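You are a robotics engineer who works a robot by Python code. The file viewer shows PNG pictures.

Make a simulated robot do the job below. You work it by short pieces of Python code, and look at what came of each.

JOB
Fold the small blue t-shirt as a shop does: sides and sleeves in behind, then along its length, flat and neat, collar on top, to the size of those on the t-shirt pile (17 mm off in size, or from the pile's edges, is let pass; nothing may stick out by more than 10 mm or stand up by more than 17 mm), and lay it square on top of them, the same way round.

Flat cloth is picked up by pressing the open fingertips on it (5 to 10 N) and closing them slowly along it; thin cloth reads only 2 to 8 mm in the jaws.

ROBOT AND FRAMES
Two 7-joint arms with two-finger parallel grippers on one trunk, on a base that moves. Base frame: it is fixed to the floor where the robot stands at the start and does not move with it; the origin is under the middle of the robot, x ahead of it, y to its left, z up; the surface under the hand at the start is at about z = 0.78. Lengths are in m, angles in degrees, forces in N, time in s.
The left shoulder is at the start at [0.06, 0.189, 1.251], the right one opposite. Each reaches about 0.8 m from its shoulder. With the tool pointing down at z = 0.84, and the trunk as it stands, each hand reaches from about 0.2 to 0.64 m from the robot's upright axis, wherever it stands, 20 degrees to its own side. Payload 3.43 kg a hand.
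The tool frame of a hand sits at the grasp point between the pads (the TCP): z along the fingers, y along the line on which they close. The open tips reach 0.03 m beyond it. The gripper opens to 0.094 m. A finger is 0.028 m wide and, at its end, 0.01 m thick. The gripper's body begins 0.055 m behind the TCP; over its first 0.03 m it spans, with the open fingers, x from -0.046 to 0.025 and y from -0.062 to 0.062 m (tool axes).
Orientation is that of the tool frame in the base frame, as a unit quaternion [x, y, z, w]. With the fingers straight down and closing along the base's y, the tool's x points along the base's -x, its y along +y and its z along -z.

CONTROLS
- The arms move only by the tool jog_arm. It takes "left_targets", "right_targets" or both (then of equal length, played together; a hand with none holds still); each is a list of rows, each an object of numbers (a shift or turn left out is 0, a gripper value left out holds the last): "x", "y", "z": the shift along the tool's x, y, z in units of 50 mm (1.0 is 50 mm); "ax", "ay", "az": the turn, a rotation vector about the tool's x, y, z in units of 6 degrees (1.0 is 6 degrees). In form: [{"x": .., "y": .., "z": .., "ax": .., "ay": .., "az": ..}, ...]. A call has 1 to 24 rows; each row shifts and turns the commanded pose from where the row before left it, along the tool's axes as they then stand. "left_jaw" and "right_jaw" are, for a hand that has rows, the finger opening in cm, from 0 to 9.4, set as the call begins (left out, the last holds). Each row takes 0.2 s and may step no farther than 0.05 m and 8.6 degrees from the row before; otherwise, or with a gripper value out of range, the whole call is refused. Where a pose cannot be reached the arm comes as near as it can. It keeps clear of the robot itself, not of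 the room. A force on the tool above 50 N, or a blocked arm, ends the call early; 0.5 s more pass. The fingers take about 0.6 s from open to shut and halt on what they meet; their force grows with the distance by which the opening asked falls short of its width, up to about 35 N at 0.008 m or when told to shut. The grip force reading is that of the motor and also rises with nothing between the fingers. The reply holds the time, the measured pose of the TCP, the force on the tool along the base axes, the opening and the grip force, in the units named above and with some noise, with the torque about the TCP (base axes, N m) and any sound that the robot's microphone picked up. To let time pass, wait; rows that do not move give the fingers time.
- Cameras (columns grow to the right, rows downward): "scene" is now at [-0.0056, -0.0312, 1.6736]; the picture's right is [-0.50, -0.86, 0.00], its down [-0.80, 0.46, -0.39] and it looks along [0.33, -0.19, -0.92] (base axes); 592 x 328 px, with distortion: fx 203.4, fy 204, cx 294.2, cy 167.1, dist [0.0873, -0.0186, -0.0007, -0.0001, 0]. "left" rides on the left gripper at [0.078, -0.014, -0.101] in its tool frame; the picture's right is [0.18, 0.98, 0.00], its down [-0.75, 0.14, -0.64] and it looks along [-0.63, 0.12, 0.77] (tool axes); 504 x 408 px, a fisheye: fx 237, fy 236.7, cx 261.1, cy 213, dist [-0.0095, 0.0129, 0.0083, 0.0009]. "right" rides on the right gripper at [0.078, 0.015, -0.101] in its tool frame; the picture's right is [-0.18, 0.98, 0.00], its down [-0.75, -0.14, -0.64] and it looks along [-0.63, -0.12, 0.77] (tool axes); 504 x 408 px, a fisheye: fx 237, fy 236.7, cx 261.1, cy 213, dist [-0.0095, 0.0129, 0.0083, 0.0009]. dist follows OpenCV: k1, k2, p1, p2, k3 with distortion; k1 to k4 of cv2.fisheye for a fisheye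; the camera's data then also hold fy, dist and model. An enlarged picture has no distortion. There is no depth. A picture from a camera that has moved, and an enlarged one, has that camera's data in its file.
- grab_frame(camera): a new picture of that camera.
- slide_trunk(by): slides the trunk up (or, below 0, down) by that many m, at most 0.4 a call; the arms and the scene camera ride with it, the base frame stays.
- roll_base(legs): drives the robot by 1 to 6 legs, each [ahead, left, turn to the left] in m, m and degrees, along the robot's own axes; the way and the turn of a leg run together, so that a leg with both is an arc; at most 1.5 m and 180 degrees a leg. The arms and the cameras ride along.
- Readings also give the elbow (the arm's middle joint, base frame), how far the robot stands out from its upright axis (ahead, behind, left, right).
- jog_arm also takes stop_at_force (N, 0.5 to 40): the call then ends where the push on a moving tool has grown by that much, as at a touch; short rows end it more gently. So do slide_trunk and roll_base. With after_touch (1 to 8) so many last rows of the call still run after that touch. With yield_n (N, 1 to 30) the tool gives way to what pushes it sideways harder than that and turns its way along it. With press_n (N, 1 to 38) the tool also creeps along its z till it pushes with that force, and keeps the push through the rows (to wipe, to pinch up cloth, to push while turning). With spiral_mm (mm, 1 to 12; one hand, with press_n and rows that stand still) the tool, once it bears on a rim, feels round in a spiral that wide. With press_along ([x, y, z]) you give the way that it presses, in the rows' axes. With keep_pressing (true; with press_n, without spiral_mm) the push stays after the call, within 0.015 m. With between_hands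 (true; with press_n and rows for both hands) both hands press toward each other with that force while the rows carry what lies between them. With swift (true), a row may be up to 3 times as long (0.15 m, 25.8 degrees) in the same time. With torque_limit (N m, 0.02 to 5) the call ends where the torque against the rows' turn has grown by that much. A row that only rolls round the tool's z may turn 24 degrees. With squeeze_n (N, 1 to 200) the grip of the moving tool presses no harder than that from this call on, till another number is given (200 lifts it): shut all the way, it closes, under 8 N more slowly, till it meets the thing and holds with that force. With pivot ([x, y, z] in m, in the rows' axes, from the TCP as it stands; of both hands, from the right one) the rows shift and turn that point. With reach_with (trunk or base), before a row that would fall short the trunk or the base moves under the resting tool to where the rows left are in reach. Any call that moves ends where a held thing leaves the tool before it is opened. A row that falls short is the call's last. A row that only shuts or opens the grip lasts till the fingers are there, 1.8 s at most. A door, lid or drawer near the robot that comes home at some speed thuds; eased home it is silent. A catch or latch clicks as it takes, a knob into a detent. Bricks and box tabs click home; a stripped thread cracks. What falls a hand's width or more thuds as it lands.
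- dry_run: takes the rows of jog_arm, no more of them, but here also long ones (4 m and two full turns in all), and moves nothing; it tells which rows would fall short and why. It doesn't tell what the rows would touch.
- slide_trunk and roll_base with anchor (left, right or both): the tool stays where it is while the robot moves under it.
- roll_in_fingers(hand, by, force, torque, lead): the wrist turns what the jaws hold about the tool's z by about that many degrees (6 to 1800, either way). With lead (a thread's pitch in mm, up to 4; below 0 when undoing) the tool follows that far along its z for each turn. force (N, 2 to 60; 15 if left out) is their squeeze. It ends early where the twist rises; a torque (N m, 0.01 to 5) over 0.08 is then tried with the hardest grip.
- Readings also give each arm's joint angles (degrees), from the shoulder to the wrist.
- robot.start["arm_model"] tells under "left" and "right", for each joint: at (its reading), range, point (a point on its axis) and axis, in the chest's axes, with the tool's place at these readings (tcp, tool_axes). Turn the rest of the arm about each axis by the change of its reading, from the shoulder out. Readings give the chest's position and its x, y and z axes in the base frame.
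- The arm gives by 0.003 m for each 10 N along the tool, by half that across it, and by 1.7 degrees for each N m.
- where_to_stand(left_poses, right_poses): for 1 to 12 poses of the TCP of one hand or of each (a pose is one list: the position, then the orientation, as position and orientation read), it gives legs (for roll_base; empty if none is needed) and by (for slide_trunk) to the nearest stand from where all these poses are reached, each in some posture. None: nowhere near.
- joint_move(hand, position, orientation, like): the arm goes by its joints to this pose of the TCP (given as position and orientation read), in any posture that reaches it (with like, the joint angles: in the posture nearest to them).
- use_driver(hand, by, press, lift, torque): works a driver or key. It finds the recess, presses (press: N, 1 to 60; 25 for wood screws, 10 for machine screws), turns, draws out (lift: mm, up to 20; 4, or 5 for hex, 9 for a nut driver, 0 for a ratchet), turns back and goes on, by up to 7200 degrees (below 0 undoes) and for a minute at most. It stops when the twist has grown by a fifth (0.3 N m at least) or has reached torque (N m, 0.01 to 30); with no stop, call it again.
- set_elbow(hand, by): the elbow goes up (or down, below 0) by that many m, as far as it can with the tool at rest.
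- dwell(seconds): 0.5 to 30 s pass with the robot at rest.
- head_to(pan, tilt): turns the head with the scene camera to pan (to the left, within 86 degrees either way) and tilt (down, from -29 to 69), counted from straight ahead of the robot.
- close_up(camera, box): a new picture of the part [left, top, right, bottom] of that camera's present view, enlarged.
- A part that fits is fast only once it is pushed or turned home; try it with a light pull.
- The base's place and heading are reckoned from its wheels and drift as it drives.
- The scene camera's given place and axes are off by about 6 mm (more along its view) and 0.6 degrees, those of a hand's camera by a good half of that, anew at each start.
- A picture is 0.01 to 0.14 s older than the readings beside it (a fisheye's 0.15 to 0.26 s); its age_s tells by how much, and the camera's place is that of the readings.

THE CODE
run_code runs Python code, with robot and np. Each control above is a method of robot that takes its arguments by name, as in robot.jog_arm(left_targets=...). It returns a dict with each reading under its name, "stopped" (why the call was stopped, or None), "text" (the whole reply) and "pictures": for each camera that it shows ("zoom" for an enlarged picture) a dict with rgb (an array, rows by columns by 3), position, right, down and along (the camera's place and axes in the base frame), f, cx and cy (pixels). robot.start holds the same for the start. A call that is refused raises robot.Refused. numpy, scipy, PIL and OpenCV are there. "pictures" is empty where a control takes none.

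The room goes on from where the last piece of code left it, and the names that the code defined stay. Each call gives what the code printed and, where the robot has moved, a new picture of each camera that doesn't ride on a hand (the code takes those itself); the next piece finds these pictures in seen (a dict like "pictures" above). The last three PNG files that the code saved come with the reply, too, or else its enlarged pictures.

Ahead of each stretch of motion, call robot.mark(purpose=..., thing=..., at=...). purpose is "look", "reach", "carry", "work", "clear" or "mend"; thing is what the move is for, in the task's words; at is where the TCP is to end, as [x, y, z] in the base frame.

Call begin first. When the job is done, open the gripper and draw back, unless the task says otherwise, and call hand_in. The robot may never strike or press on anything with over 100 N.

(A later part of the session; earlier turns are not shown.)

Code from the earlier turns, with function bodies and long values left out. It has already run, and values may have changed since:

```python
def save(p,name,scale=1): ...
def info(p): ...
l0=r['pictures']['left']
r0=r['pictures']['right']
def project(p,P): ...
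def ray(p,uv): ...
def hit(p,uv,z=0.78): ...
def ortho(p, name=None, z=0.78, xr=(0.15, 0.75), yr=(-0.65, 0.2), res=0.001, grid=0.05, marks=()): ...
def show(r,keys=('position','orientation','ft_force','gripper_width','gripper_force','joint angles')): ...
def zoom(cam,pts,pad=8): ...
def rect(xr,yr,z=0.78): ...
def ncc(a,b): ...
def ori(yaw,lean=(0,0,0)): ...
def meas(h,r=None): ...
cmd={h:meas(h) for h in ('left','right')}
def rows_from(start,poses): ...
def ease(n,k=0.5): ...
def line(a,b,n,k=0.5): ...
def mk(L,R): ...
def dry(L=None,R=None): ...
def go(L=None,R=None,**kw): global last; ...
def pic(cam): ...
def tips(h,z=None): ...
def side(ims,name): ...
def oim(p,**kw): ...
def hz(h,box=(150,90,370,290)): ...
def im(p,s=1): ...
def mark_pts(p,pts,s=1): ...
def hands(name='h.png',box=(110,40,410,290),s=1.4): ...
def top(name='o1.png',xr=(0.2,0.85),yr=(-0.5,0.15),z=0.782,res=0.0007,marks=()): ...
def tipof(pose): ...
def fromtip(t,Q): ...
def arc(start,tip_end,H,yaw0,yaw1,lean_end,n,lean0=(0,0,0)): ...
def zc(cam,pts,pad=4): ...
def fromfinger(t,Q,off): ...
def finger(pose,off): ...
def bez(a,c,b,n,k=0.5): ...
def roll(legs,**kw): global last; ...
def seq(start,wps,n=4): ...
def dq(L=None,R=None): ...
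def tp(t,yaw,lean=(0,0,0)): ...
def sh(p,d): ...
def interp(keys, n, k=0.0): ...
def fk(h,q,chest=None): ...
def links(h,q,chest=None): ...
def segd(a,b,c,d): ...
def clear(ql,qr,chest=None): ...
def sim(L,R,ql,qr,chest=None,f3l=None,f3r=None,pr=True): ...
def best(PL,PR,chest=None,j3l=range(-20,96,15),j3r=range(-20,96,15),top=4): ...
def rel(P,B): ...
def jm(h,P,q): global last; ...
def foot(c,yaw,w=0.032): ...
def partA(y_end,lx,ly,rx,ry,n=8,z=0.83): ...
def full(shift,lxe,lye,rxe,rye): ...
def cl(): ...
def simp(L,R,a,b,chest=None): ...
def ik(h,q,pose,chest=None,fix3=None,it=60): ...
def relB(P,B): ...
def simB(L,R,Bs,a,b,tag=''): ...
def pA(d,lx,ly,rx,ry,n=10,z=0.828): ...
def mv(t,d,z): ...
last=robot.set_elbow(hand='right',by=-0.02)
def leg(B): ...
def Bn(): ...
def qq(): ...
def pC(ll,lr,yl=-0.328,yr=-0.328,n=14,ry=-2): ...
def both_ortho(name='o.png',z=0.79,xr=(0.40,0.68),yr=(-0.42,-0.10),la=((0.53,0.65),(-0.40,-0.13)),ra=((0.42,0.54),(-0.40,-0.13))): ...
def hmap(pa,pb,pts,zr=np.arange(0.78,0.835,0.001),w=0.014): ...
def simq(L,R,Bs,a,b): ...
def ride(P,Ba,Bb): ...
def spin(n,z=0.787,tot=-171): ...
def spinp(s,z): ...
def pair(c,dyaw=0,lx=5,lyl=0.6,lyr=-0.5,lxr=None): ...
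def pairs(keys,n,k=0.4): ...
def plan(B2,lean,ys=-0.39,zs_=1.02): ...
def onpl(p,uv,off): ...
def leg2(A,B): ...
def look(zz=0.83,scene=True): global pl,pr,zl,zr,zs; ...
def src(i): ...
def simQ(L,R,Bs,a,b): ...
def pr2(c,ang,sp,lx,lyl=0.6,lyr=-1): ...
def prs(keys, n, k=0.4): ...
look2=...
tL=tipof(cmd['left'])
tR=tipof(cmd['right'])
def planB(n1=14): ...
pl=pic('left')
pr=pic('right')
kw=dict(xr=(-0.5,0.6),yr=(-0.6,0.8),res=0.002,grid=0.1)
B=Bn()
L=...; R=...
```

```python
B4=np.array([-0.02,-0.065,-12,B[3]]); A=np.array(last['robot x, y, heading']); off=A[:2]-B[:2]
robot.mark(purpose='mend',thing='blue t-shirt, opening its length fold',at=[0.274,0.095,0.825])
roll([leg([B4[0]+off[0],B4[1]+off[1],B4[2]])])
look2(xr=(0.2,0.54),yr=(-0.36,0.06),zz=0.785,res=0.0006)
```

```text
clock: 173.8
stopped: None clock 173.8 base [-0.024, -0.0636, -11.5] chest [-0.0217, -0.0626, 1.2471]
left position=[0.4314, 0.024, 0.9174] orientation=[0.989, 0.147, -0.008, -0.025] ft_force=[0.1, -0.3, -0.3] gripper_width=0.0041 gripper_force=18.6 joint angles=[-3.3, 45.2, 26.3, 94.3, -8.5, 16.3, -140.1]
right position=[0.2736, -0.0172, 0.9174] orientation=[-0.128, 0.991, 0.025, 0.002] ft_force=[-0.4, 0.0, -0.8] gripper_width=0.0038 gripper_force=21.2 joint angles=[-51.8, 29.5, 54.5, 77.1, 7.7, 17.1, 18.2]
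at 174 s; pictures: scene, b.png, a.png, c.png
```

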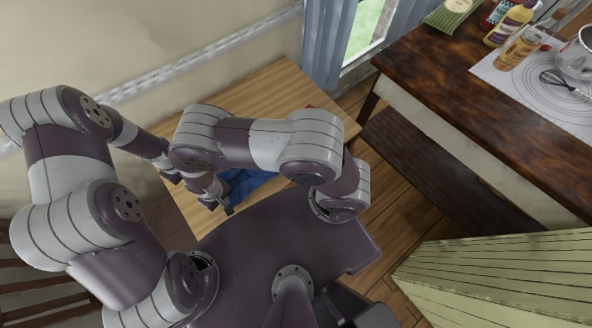

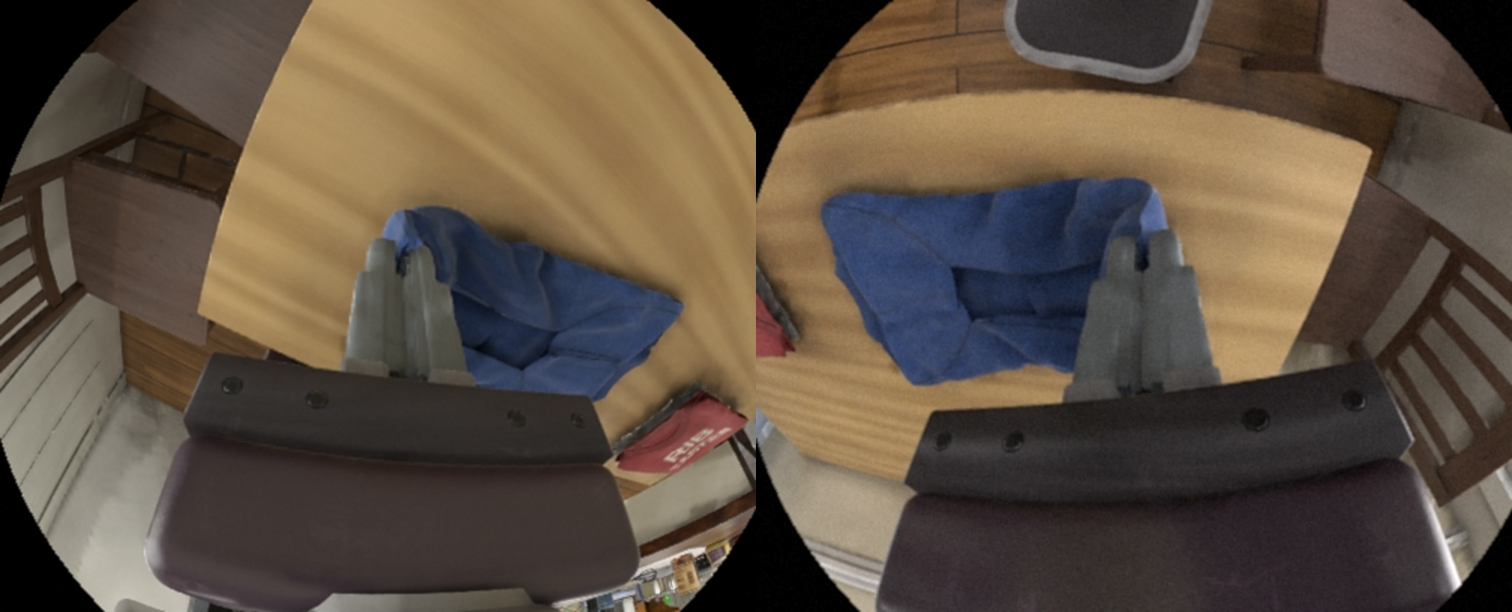

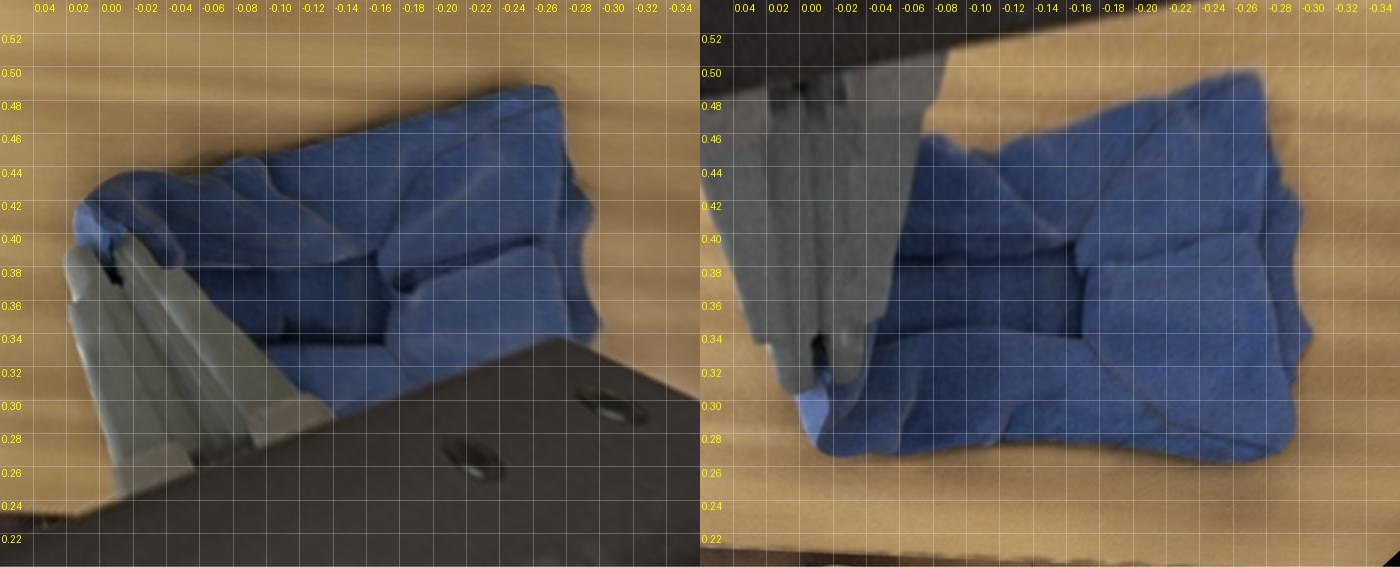

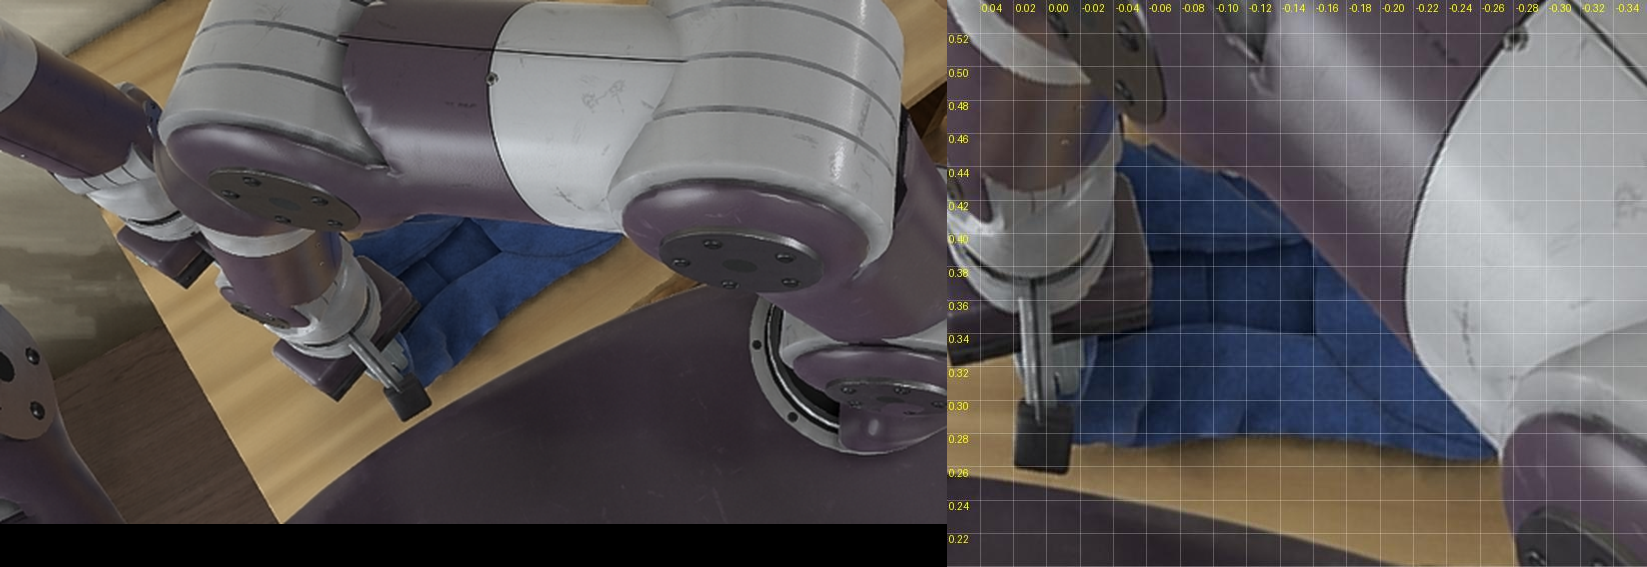

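```python
tL=tipof(cmd['left']); tR=tipof(cmd['right'])
def yawof(P):
    v=P[1].apply([0,1,0]); return np.degrees(np.arctan2(-v[0],v[1]))
yl,yr=yawof(cmd['left']),yawof(cmd['right']); print(tL,tR,yl,yr)
L=interp([[0,*tL,yl,3,1.2],[0.5,0.435,0.07,0.85,-171,3,0.6],[1,0.436,0.116,0.793,-176,3,0.6]],10,0.4)
R=interp([[0,*tR,yr,3,-0.4],[0.5,0.274,0.05,0.85,7,3,-1],[1,0.274,0.106,0.793,3,3,-1]],10,0.4)
a,b,w2,e2,mj=simQ(L,R,Bn(),*qq()); print('  ',a.round(),b.round(),w2,e2,mj); t=dq(L,R); print(t)
if 'every row' in t and w2>5:
    go(L,R); print(cl())
    look2(xr=(0.2,0.54),yr=(-0.33,0.17),zz=0.785,res=0.0007)
```

```text
[0.43070507 0.02541235 0.88744132] [ 0.27352685 -0.01569678  0.88743777] -163.1040671436372 14.734047354613296
   [  10.   61.   29.   83.  -22.    8. -153.] [-64.  63.  40.  50.   3.  25.  47.] 10 0.0 18
every row is in reach
clock: 176.5
stopped: None clock 176.5 base [-0.024, -0.0638, -11.5] chest [-0.0217, -0.0634, 1.2473]
left position=[0.4361, 0.1131, 0.8232] orientation=[0.999, 0.037, -0.004, -0.025] ft_force=[0.1, -0.4, 1.1] gripper_width=0.0041 gripper_force=19.0 joint angles=[10.5, 60.6, 28.2, 84.6, -22.2, 7.8, -152.6]
right position=[0.2735, 0.1036, 0.8231] orientation=[-0.027, 0.999, 0.024, 0.011] ft_force=[-0.2, -0.5, -0.1] gripper_width=0.0038 gripper_force=21.8 joint angles=[-64.2, 63.0, 39.2, 50.1, 1.8, 24.7, 47.9]
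(np.float64(0.023), 'j3', 'j4')
at 177 s; pictures: scene, b.png, a.png, c.png
```

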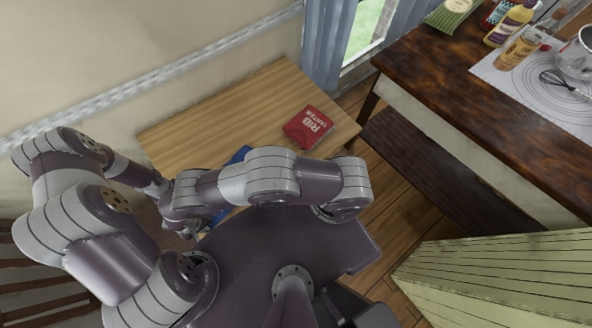

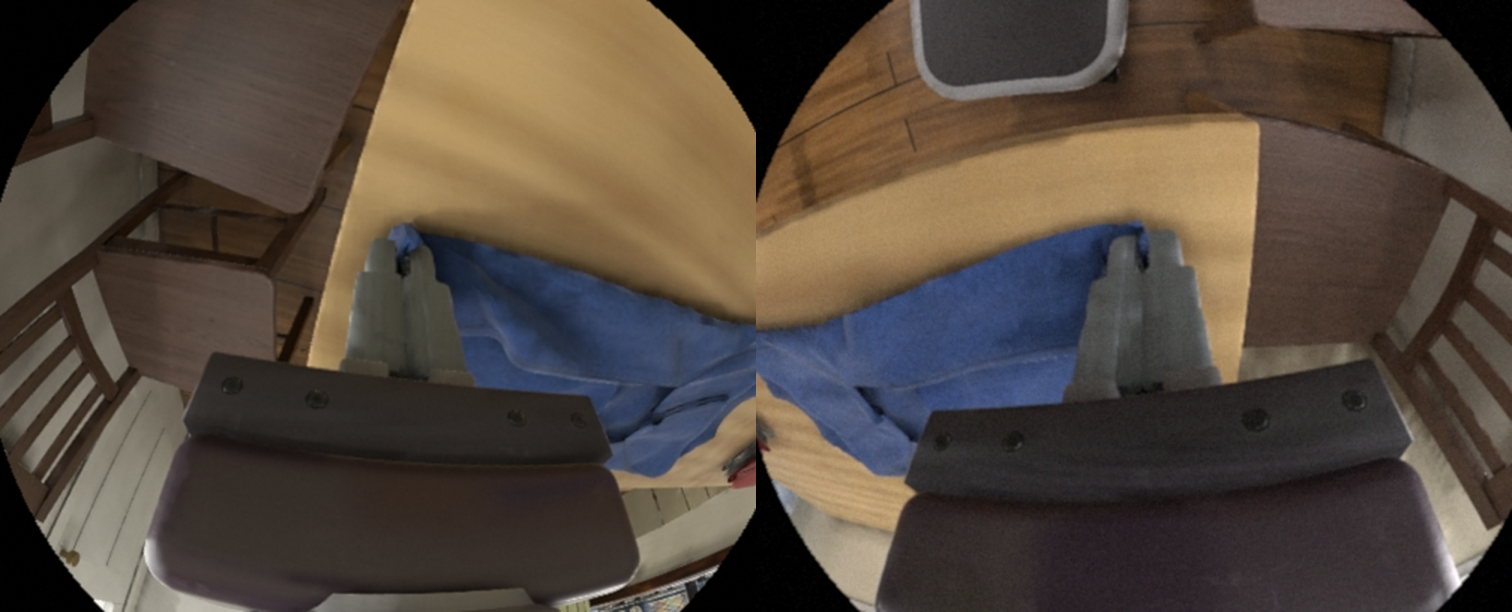

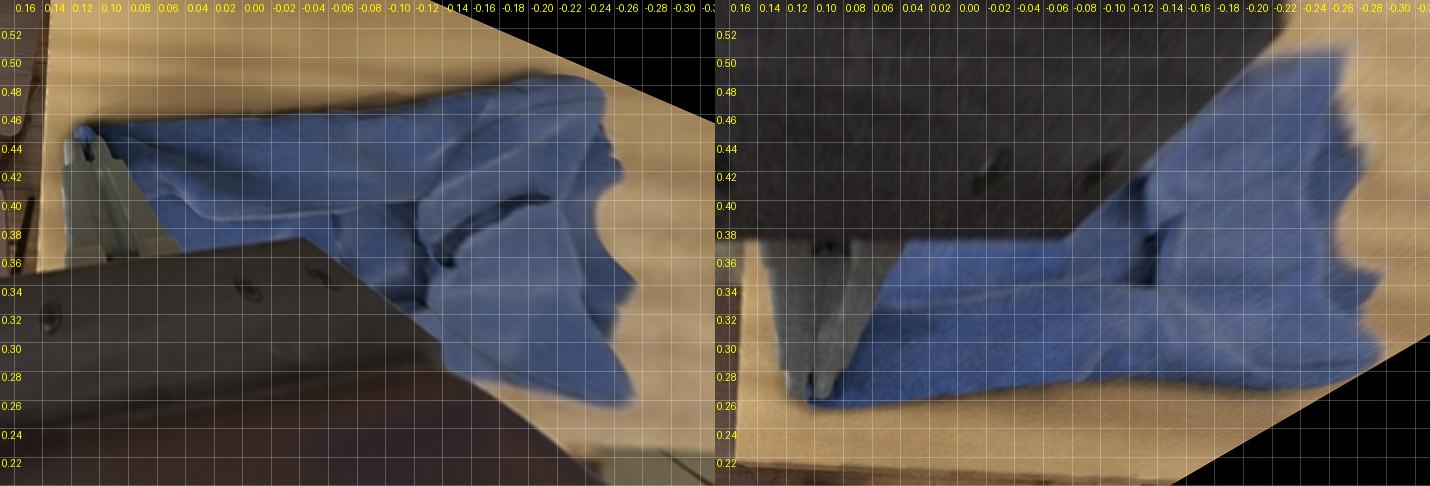

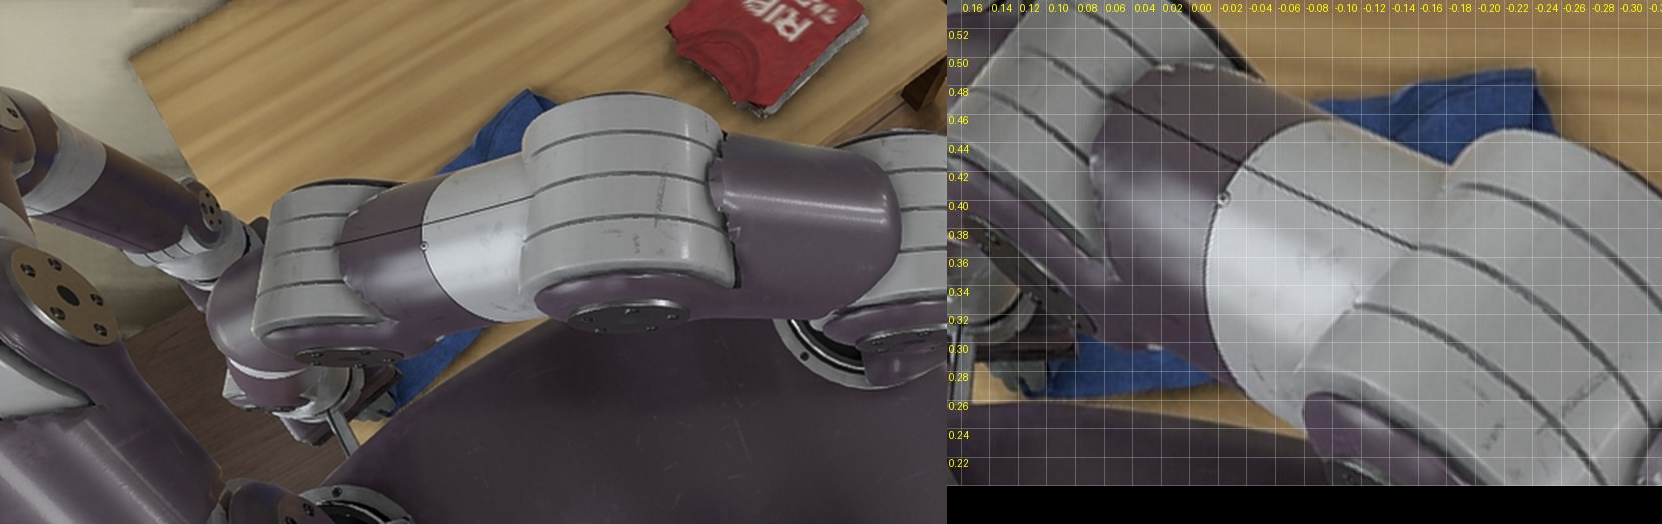

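```python
tL=tipof(cmd['left']); tR=tipof(cmd['right'])
L=interp([[0,*tL,-176,3,0.6],[0.12,tL[0],tL[1]+0.002,0.797,-176,3,0.6],[0.35,tL[0],tL[1]+0.008,0.83,-176,3,0.6],[1,0.425,0.09,0.86,-176,3,0.6]],18,0.3)
R=interp([[0,*tR,3,3,-1],[0.12,tR[0],tR[1]+0.002,0.797,3,3,-1],[0.3,tR[0],tR[1]+0.006,0.835,3,3,-1],[0.55,0.29,0.0,0.865,3,3,-1],[1,0.375,-0.215,0.87,10,0,0]],18,0.3)
a,b,w2,e2,mj=simQ(L,R,Bn(),*qq()); print('  ',a.round(),b.round(),w2,e2,mj); t=dq(L,R); print(t)
if 'every row' in t and w2>5:
    robot.mark(purpose='mend',thing='sleeves and flaps of the blue t-shirt, to refold them',at=[0.375,-0.215,0.90])
    go(L,R,left_jaw=3.0,right_jaw=3.0,squeeze_n=200); print(cl())
    pl=pic('left'); pr=pic('right'); side([im(pl,1.5),im(pr,1.5)],'b.png')
    zl=zc('left',rect((0.22,0.5),(-0.08,0.17))); zr=zc('right',rect((0.24,0.52),(-0.31,-0.08))); zs=zc('scene',rect((0.22,0.52),(-0.31,0.17)))
    side([oim(zl,z=0.785,xr=(0.22,0.52),yr=(-0.10,0.17),res=0.00045,grid=0.02),oim(zr,z=0.79,xr=(0.22,0.52),yr=(-0.31,-0.05),res=0.00045,grid=0.02)],'a.png')
    ortho(zs,'c.png',z=0.787,xr=(0.2,0.54),yr=(-0.33,0.18),res=0.0004,grid=0.02)
```

```text
[   6.   49.   27.   96.  -18.   10. -153.] [-18.  36.  53.  71.   0.  21.  -3.] 12 0.0001 14
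every row is in reach
clock: 181.4
stopped: None clock 181.4 base [-0.024, -0.0638, -11.5] chest [-0.0207, -0.0648, 1.2471]
left position=[0.4253, 0.0866, 0.8902] orientation=[0.999, 0.033, -0.005, -0.025] ft_force=[0.3, -0.2, 0.2] gripper_width=0.0299 gripper_force=0.2 joint angles=[6.4, 48.8, 26.4, 96.8, -17.8, 9.3, -153.5]
right position=[0.3745, -0.2164, 0.8996] orientation=[-0.087, 0.996, 0.001, 0.0] ft_force=[-0.2, -0.2, -0.4] gripper_width=0.0299 gripper_force=0.0 joint angles=[-18.4, 35.8, 51.8, 72.4, 0.3, 19.9, -3.5]
(np.float64(0.166), 'body', 'body')
at 181 s; pictures: scene, b.png, a.png, c.png
```

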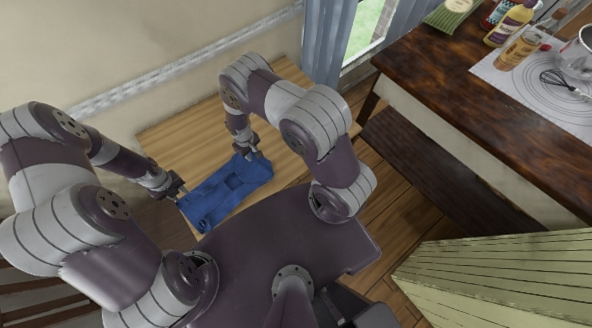

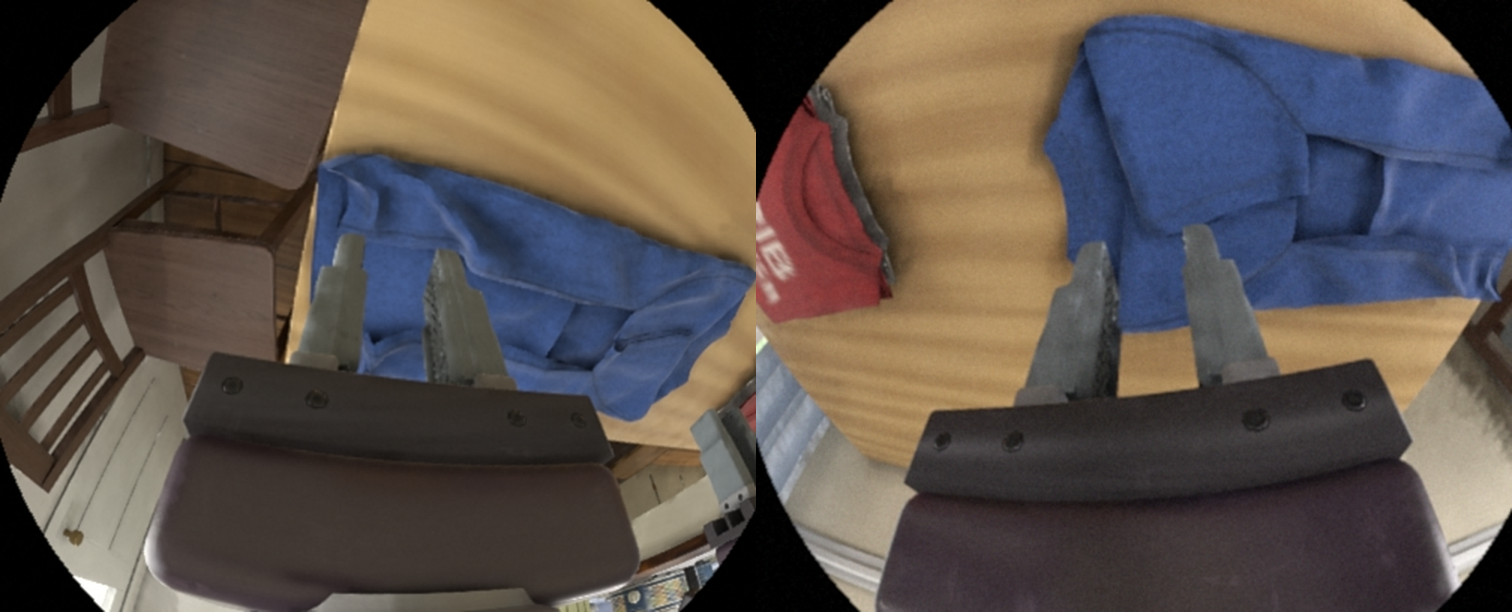

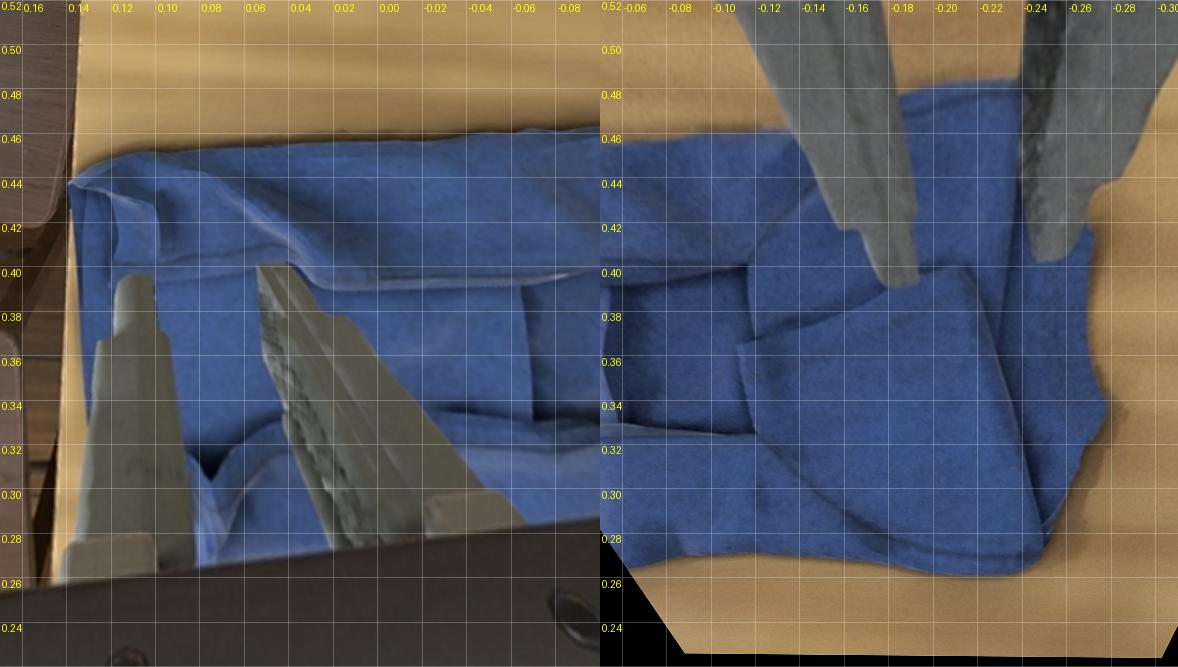

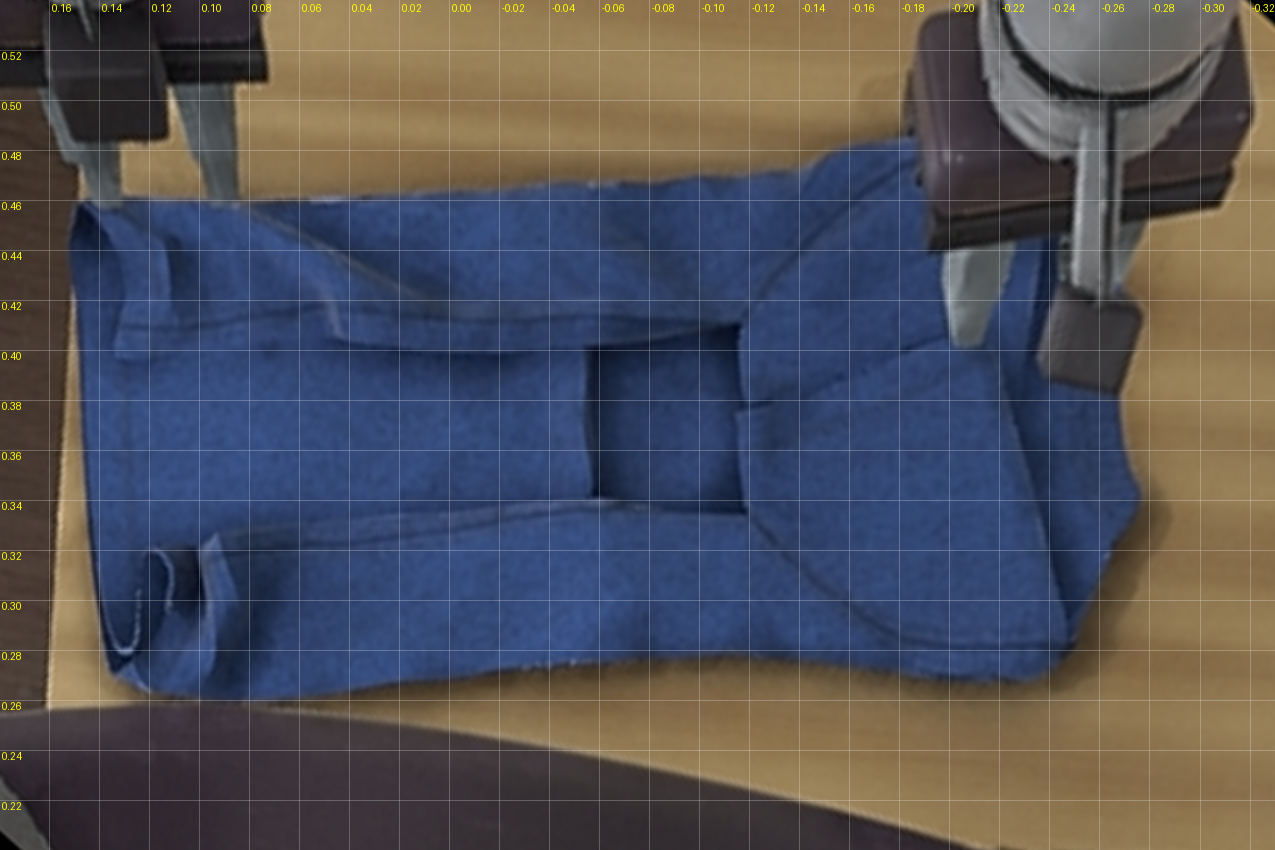

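```python
gL=tp((0.360,0.103,0.787),-177,(1,0.6,0)); gR=tp((0.368,-0.178,0.796),16,(0,0,0))
L=bez(cmd['left'],(0.362,0.103,0.875),gL,7,0.7); R=bez(cmd['right'],(0.368,-0.18,0.875),gR,7,0.7)
a,b,w2,e2,mj=simQ(L,R,Bn(),*qq()); print('  ',a.round(),b.round(),w2,e2,mj)
L2=line(gL,sh(gL,(-0.012,-0.022,0)),8); R2=line(gR,sh(gR,(-0.006,-0.057,0)),8)
a,b,w2,e2,mj=simQ(L2,R2,Bn(),a,b); print('  ',a.round(),b.round(),w2,e2,mj); t=dq(L+L2,R+R2); print(t)
if 'every row' in t and w2>5:
    robot.mark(purpose='mend',thing='pleat in the blue t-shirt, drawing it flat',at=[0.362,-0.235,0.816])
    go(L,R,left_jaw=2.6,right_jaw=2.6)
    go([cmd['left']]*6,[cmd['right']]*6,press_n=5)
    print(last['left_ft_force'],last['right_ft_force'])
    side([im(pic('left'),1.5),im(pic('right'),1.5)],'b.png')
```

```text
[   9.   42.   63.   75.  -39.    2. -136.] [-24.  51.  51.  62.   0.  16.  -4.] 144 0.0001 21
   [   5.   39.   68.   73.  -37.    2. -133.] [-16.  49.  53.  65.   0.  13. -12.] 147 0.0001 26
every row is in reach
clock: 183.3
stopped: None clock 183.3 base [-0.024, -0.0638, -11.5] chest [-0.0208, -0.0643, 1.2471]
left position=[0.36, 0.1005, 0.8165] orientation=[1.0, 0.029, -0.005, -0.009] ft_force=[0.0, -0.4, 0.0] gripper_width=0.0261 gripper_force=0.0 joint angles=[9.1, 41.1, 63.9, 74.2, -40.2, 1.7, -134.1]
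right position=[0.3681, -0.1789, 0.8256] orientation=[-0.141, 0.99, -0.001, 0.0] ft_force=[-0.5, -0.1, -0.1] gripper_width=0.0258 gripper_force=0.1 joint angles=[-24.2, 50.5, 51.0, 62.8, -0.5, 15.5, -3.1]
clock: 184.9
stopped: None clock 184.9 base [-0.024, -0.0638, -11.5] chest [-0.0216, -0.0643, 1.2472]
left position=[0.3593, 0.1006, 0.8116] orientation=[1.0, 0.029, -0.005, -0.009] ft_force=[-0.1, 0.4, 3.7] gripper_width=0.0258 gripper_force=0.1 joint angles=[9.2, 42.0, 64.5, 72.8, -40.5, 1.6, -133.9]
right position=[0.3678, -0.1793, 0.8164] orientation=[-0.141, 0.99, -0.001, 0.001] ft_force=[-0.6, -0.2, 0.9] gripper_width=0.0258 gripper_force=0.0 joint angles=[-24.2, 52.6, 50.7, 61.4, -0.5, 15.2, -3.1]
[-0.1, 0.4, 3.7] [-0.6, -0.2, 0.9]
at 185 s; pictures: scene, b.png
```

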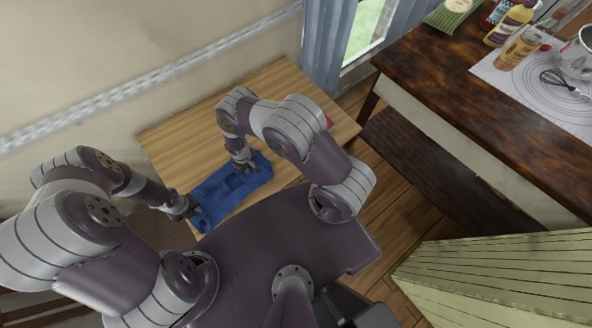

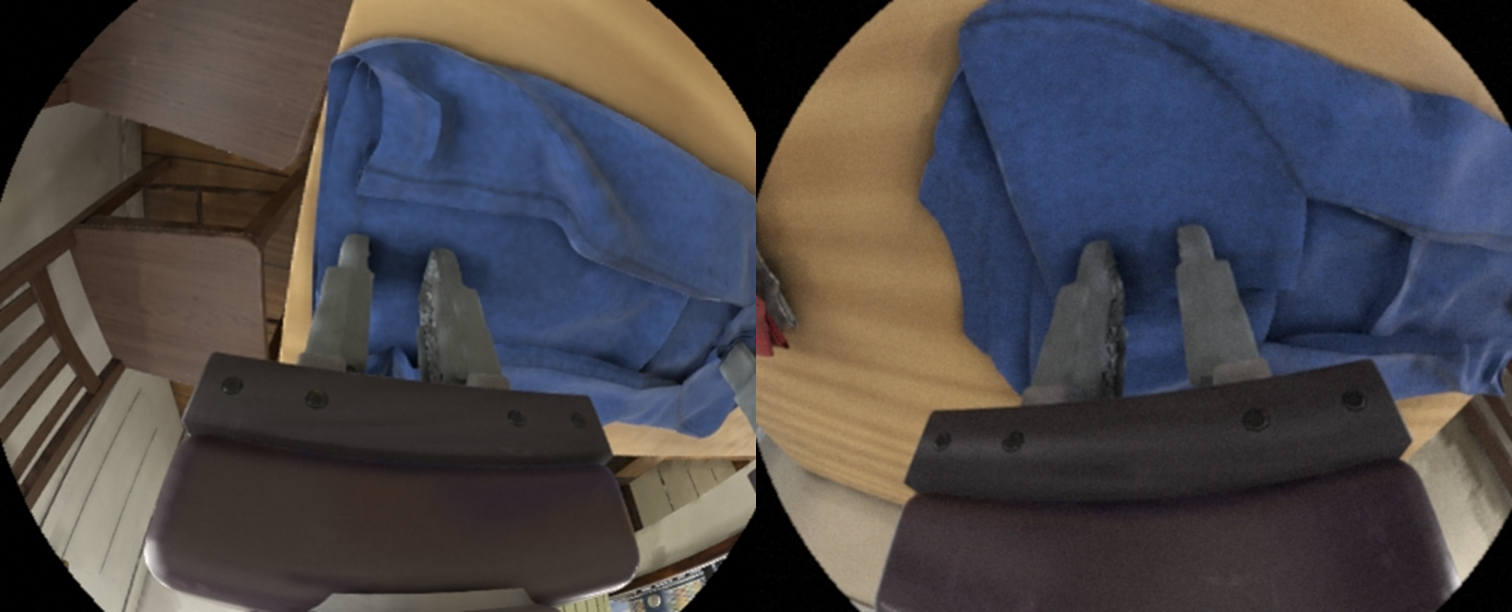

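```python
L=[cmd['left']]*3+line(cmd['left'],sh(cmd['left'],(-0.012,-0.022,0)),9); R=[cmd['right']]*3+line(cmd['right'],sh(cmd['right'],(-0.006,-0.057,0)),9)
go(L,R,press_n=5)
def lookC(zz=0.787):
    global pl,pr,zl,zr,zs
    pl=pic('left'); pr=pic('right'); side([im(pl,1.5),im(pr,1.5)],'b.png')
    zs=zc('scene',rect((0.20,0.52),(-0.36,0.15)))
    ortho(zs,'c.png',z=zz,xr=(0.18,0.54),yr=(-0.37,0.16),res=0.0004,grid=0.02)
lookC()
```

```text
clock: 187.8
stopped: None clock 187.8 base [-0.024, -0.0638, -11.5] chest [-0.022, -0.0641, 1.2472]
left position=[0.3479, 0.0783, 0.8111] orientation=[1.0, 0.028, -0.003, -0.009] ft_force=[0.8, 0.2, 5.2] gripper_width=0.0261 gripper_force=0.0 joint angles=[4.6, 38.8, 70.1, 70.3, -39.1, 1.5, -130.7]
right position=[0.3623, -0.2359, 0.8149] orientation=[-0.141, 0.99, -0.001, 0.002] ft_force=[-0.4, 2.7, 4.8] gripper_width=0.0258 gripper_force=0.1 joint angles=[-15.6, 51.1, 52.4, 63.6, 0.0, 12.6, -12.2]
at 188 s; pictures: scene, b.png, c.png
```

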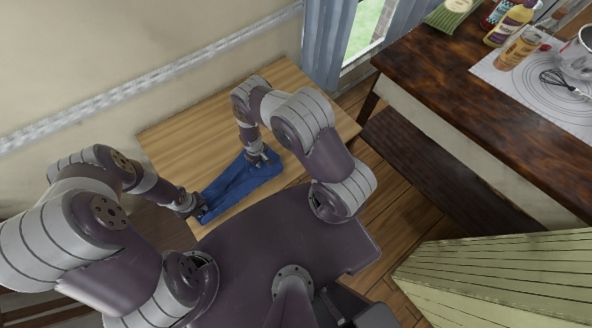

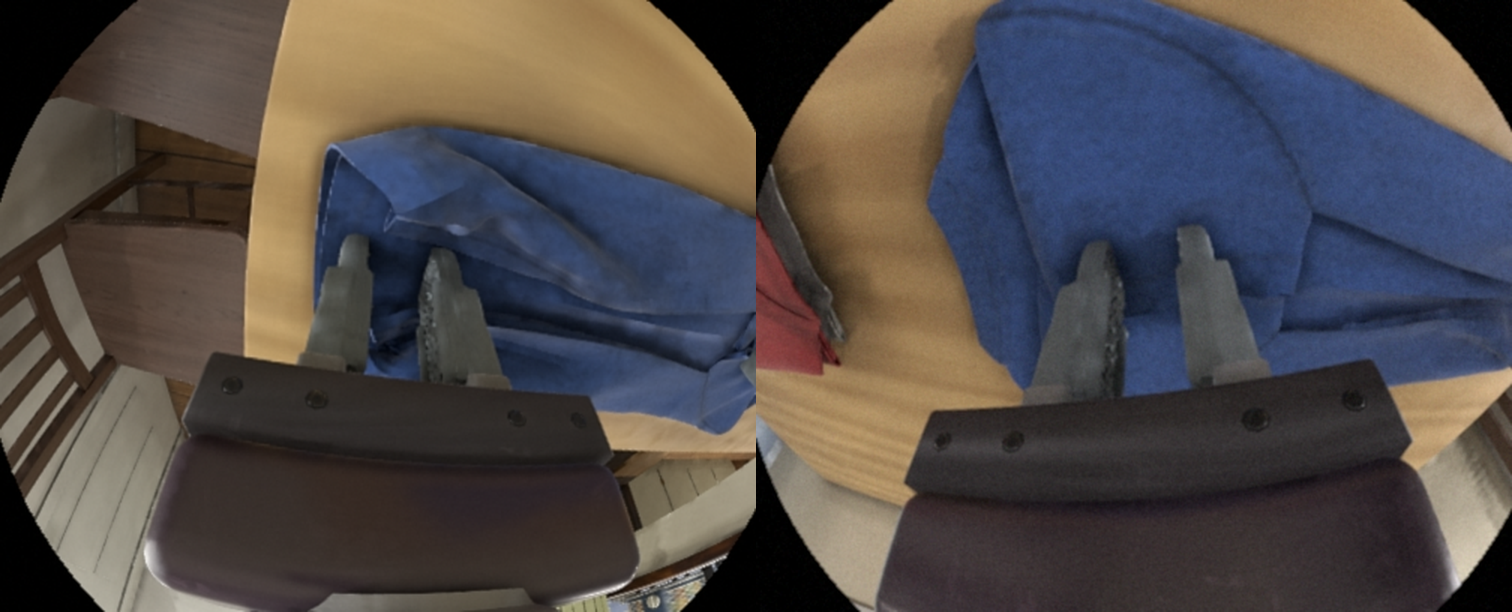

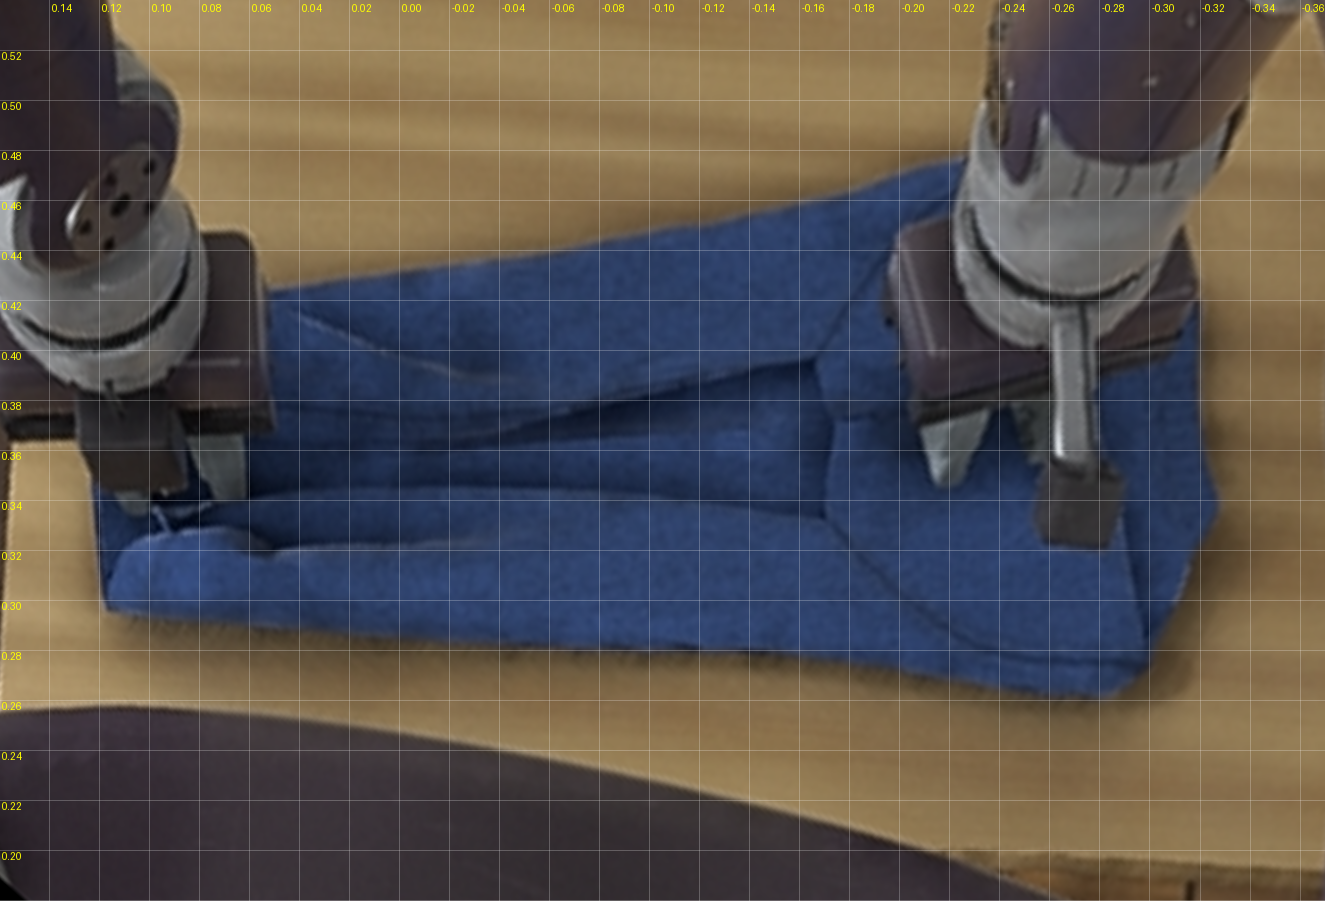

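```python
L=line(cmd['left'],sh(cmd['left'],(0,-0.005,0.001)),2,0); L+=line(L[-1],tp((0.35,0.085,0.86),-177,(1,0.6,0)),5)
robot.mark(purpose='mend',thing='top sleeve of the blue t-shirt',at=[0.362,-0.236,0.815])
go(L,None)
lookC()
zl=zc('left',rect((0.22,0.47),(-0.10,0.14))); ortho(zl,'a.png',z=0.785,xr=(0.22,0.50),yr=(-0.14,0.16),res=0.0004,grid=0.02)
```

```text
clock: 190.0
stopped: None clock 190.0 base [-0.024, -0.0638, -11.5] chest [-0.0216, -0.0643, 1.2472]
left position=[0.3495, 0.085, 0.8887] orientation=[1.0, 0.024, -0.004, -0.01] ft_force=[0.4, -0.6, 0.3] gripper_width=0.0261 gripper_force=0.0 joint angles=[5.9, 29.9, 55.0, 94.5, -39.4, 1.6, -132.2]
right position=[0.3624, -0.2359, 0.8148] orientation=[-0.141, 0.99, -0.001, 0.001] ft_force=[-0.5, 0.3, 4.9] gripper_width=0.0258 gripper_force=0.0 joint angles=[-15.7, 51.1, 52.4, 63.7, -0.6, 12.6, -11.5]
at 190 s; pictures: scene, b.png, c.png, a.png
```

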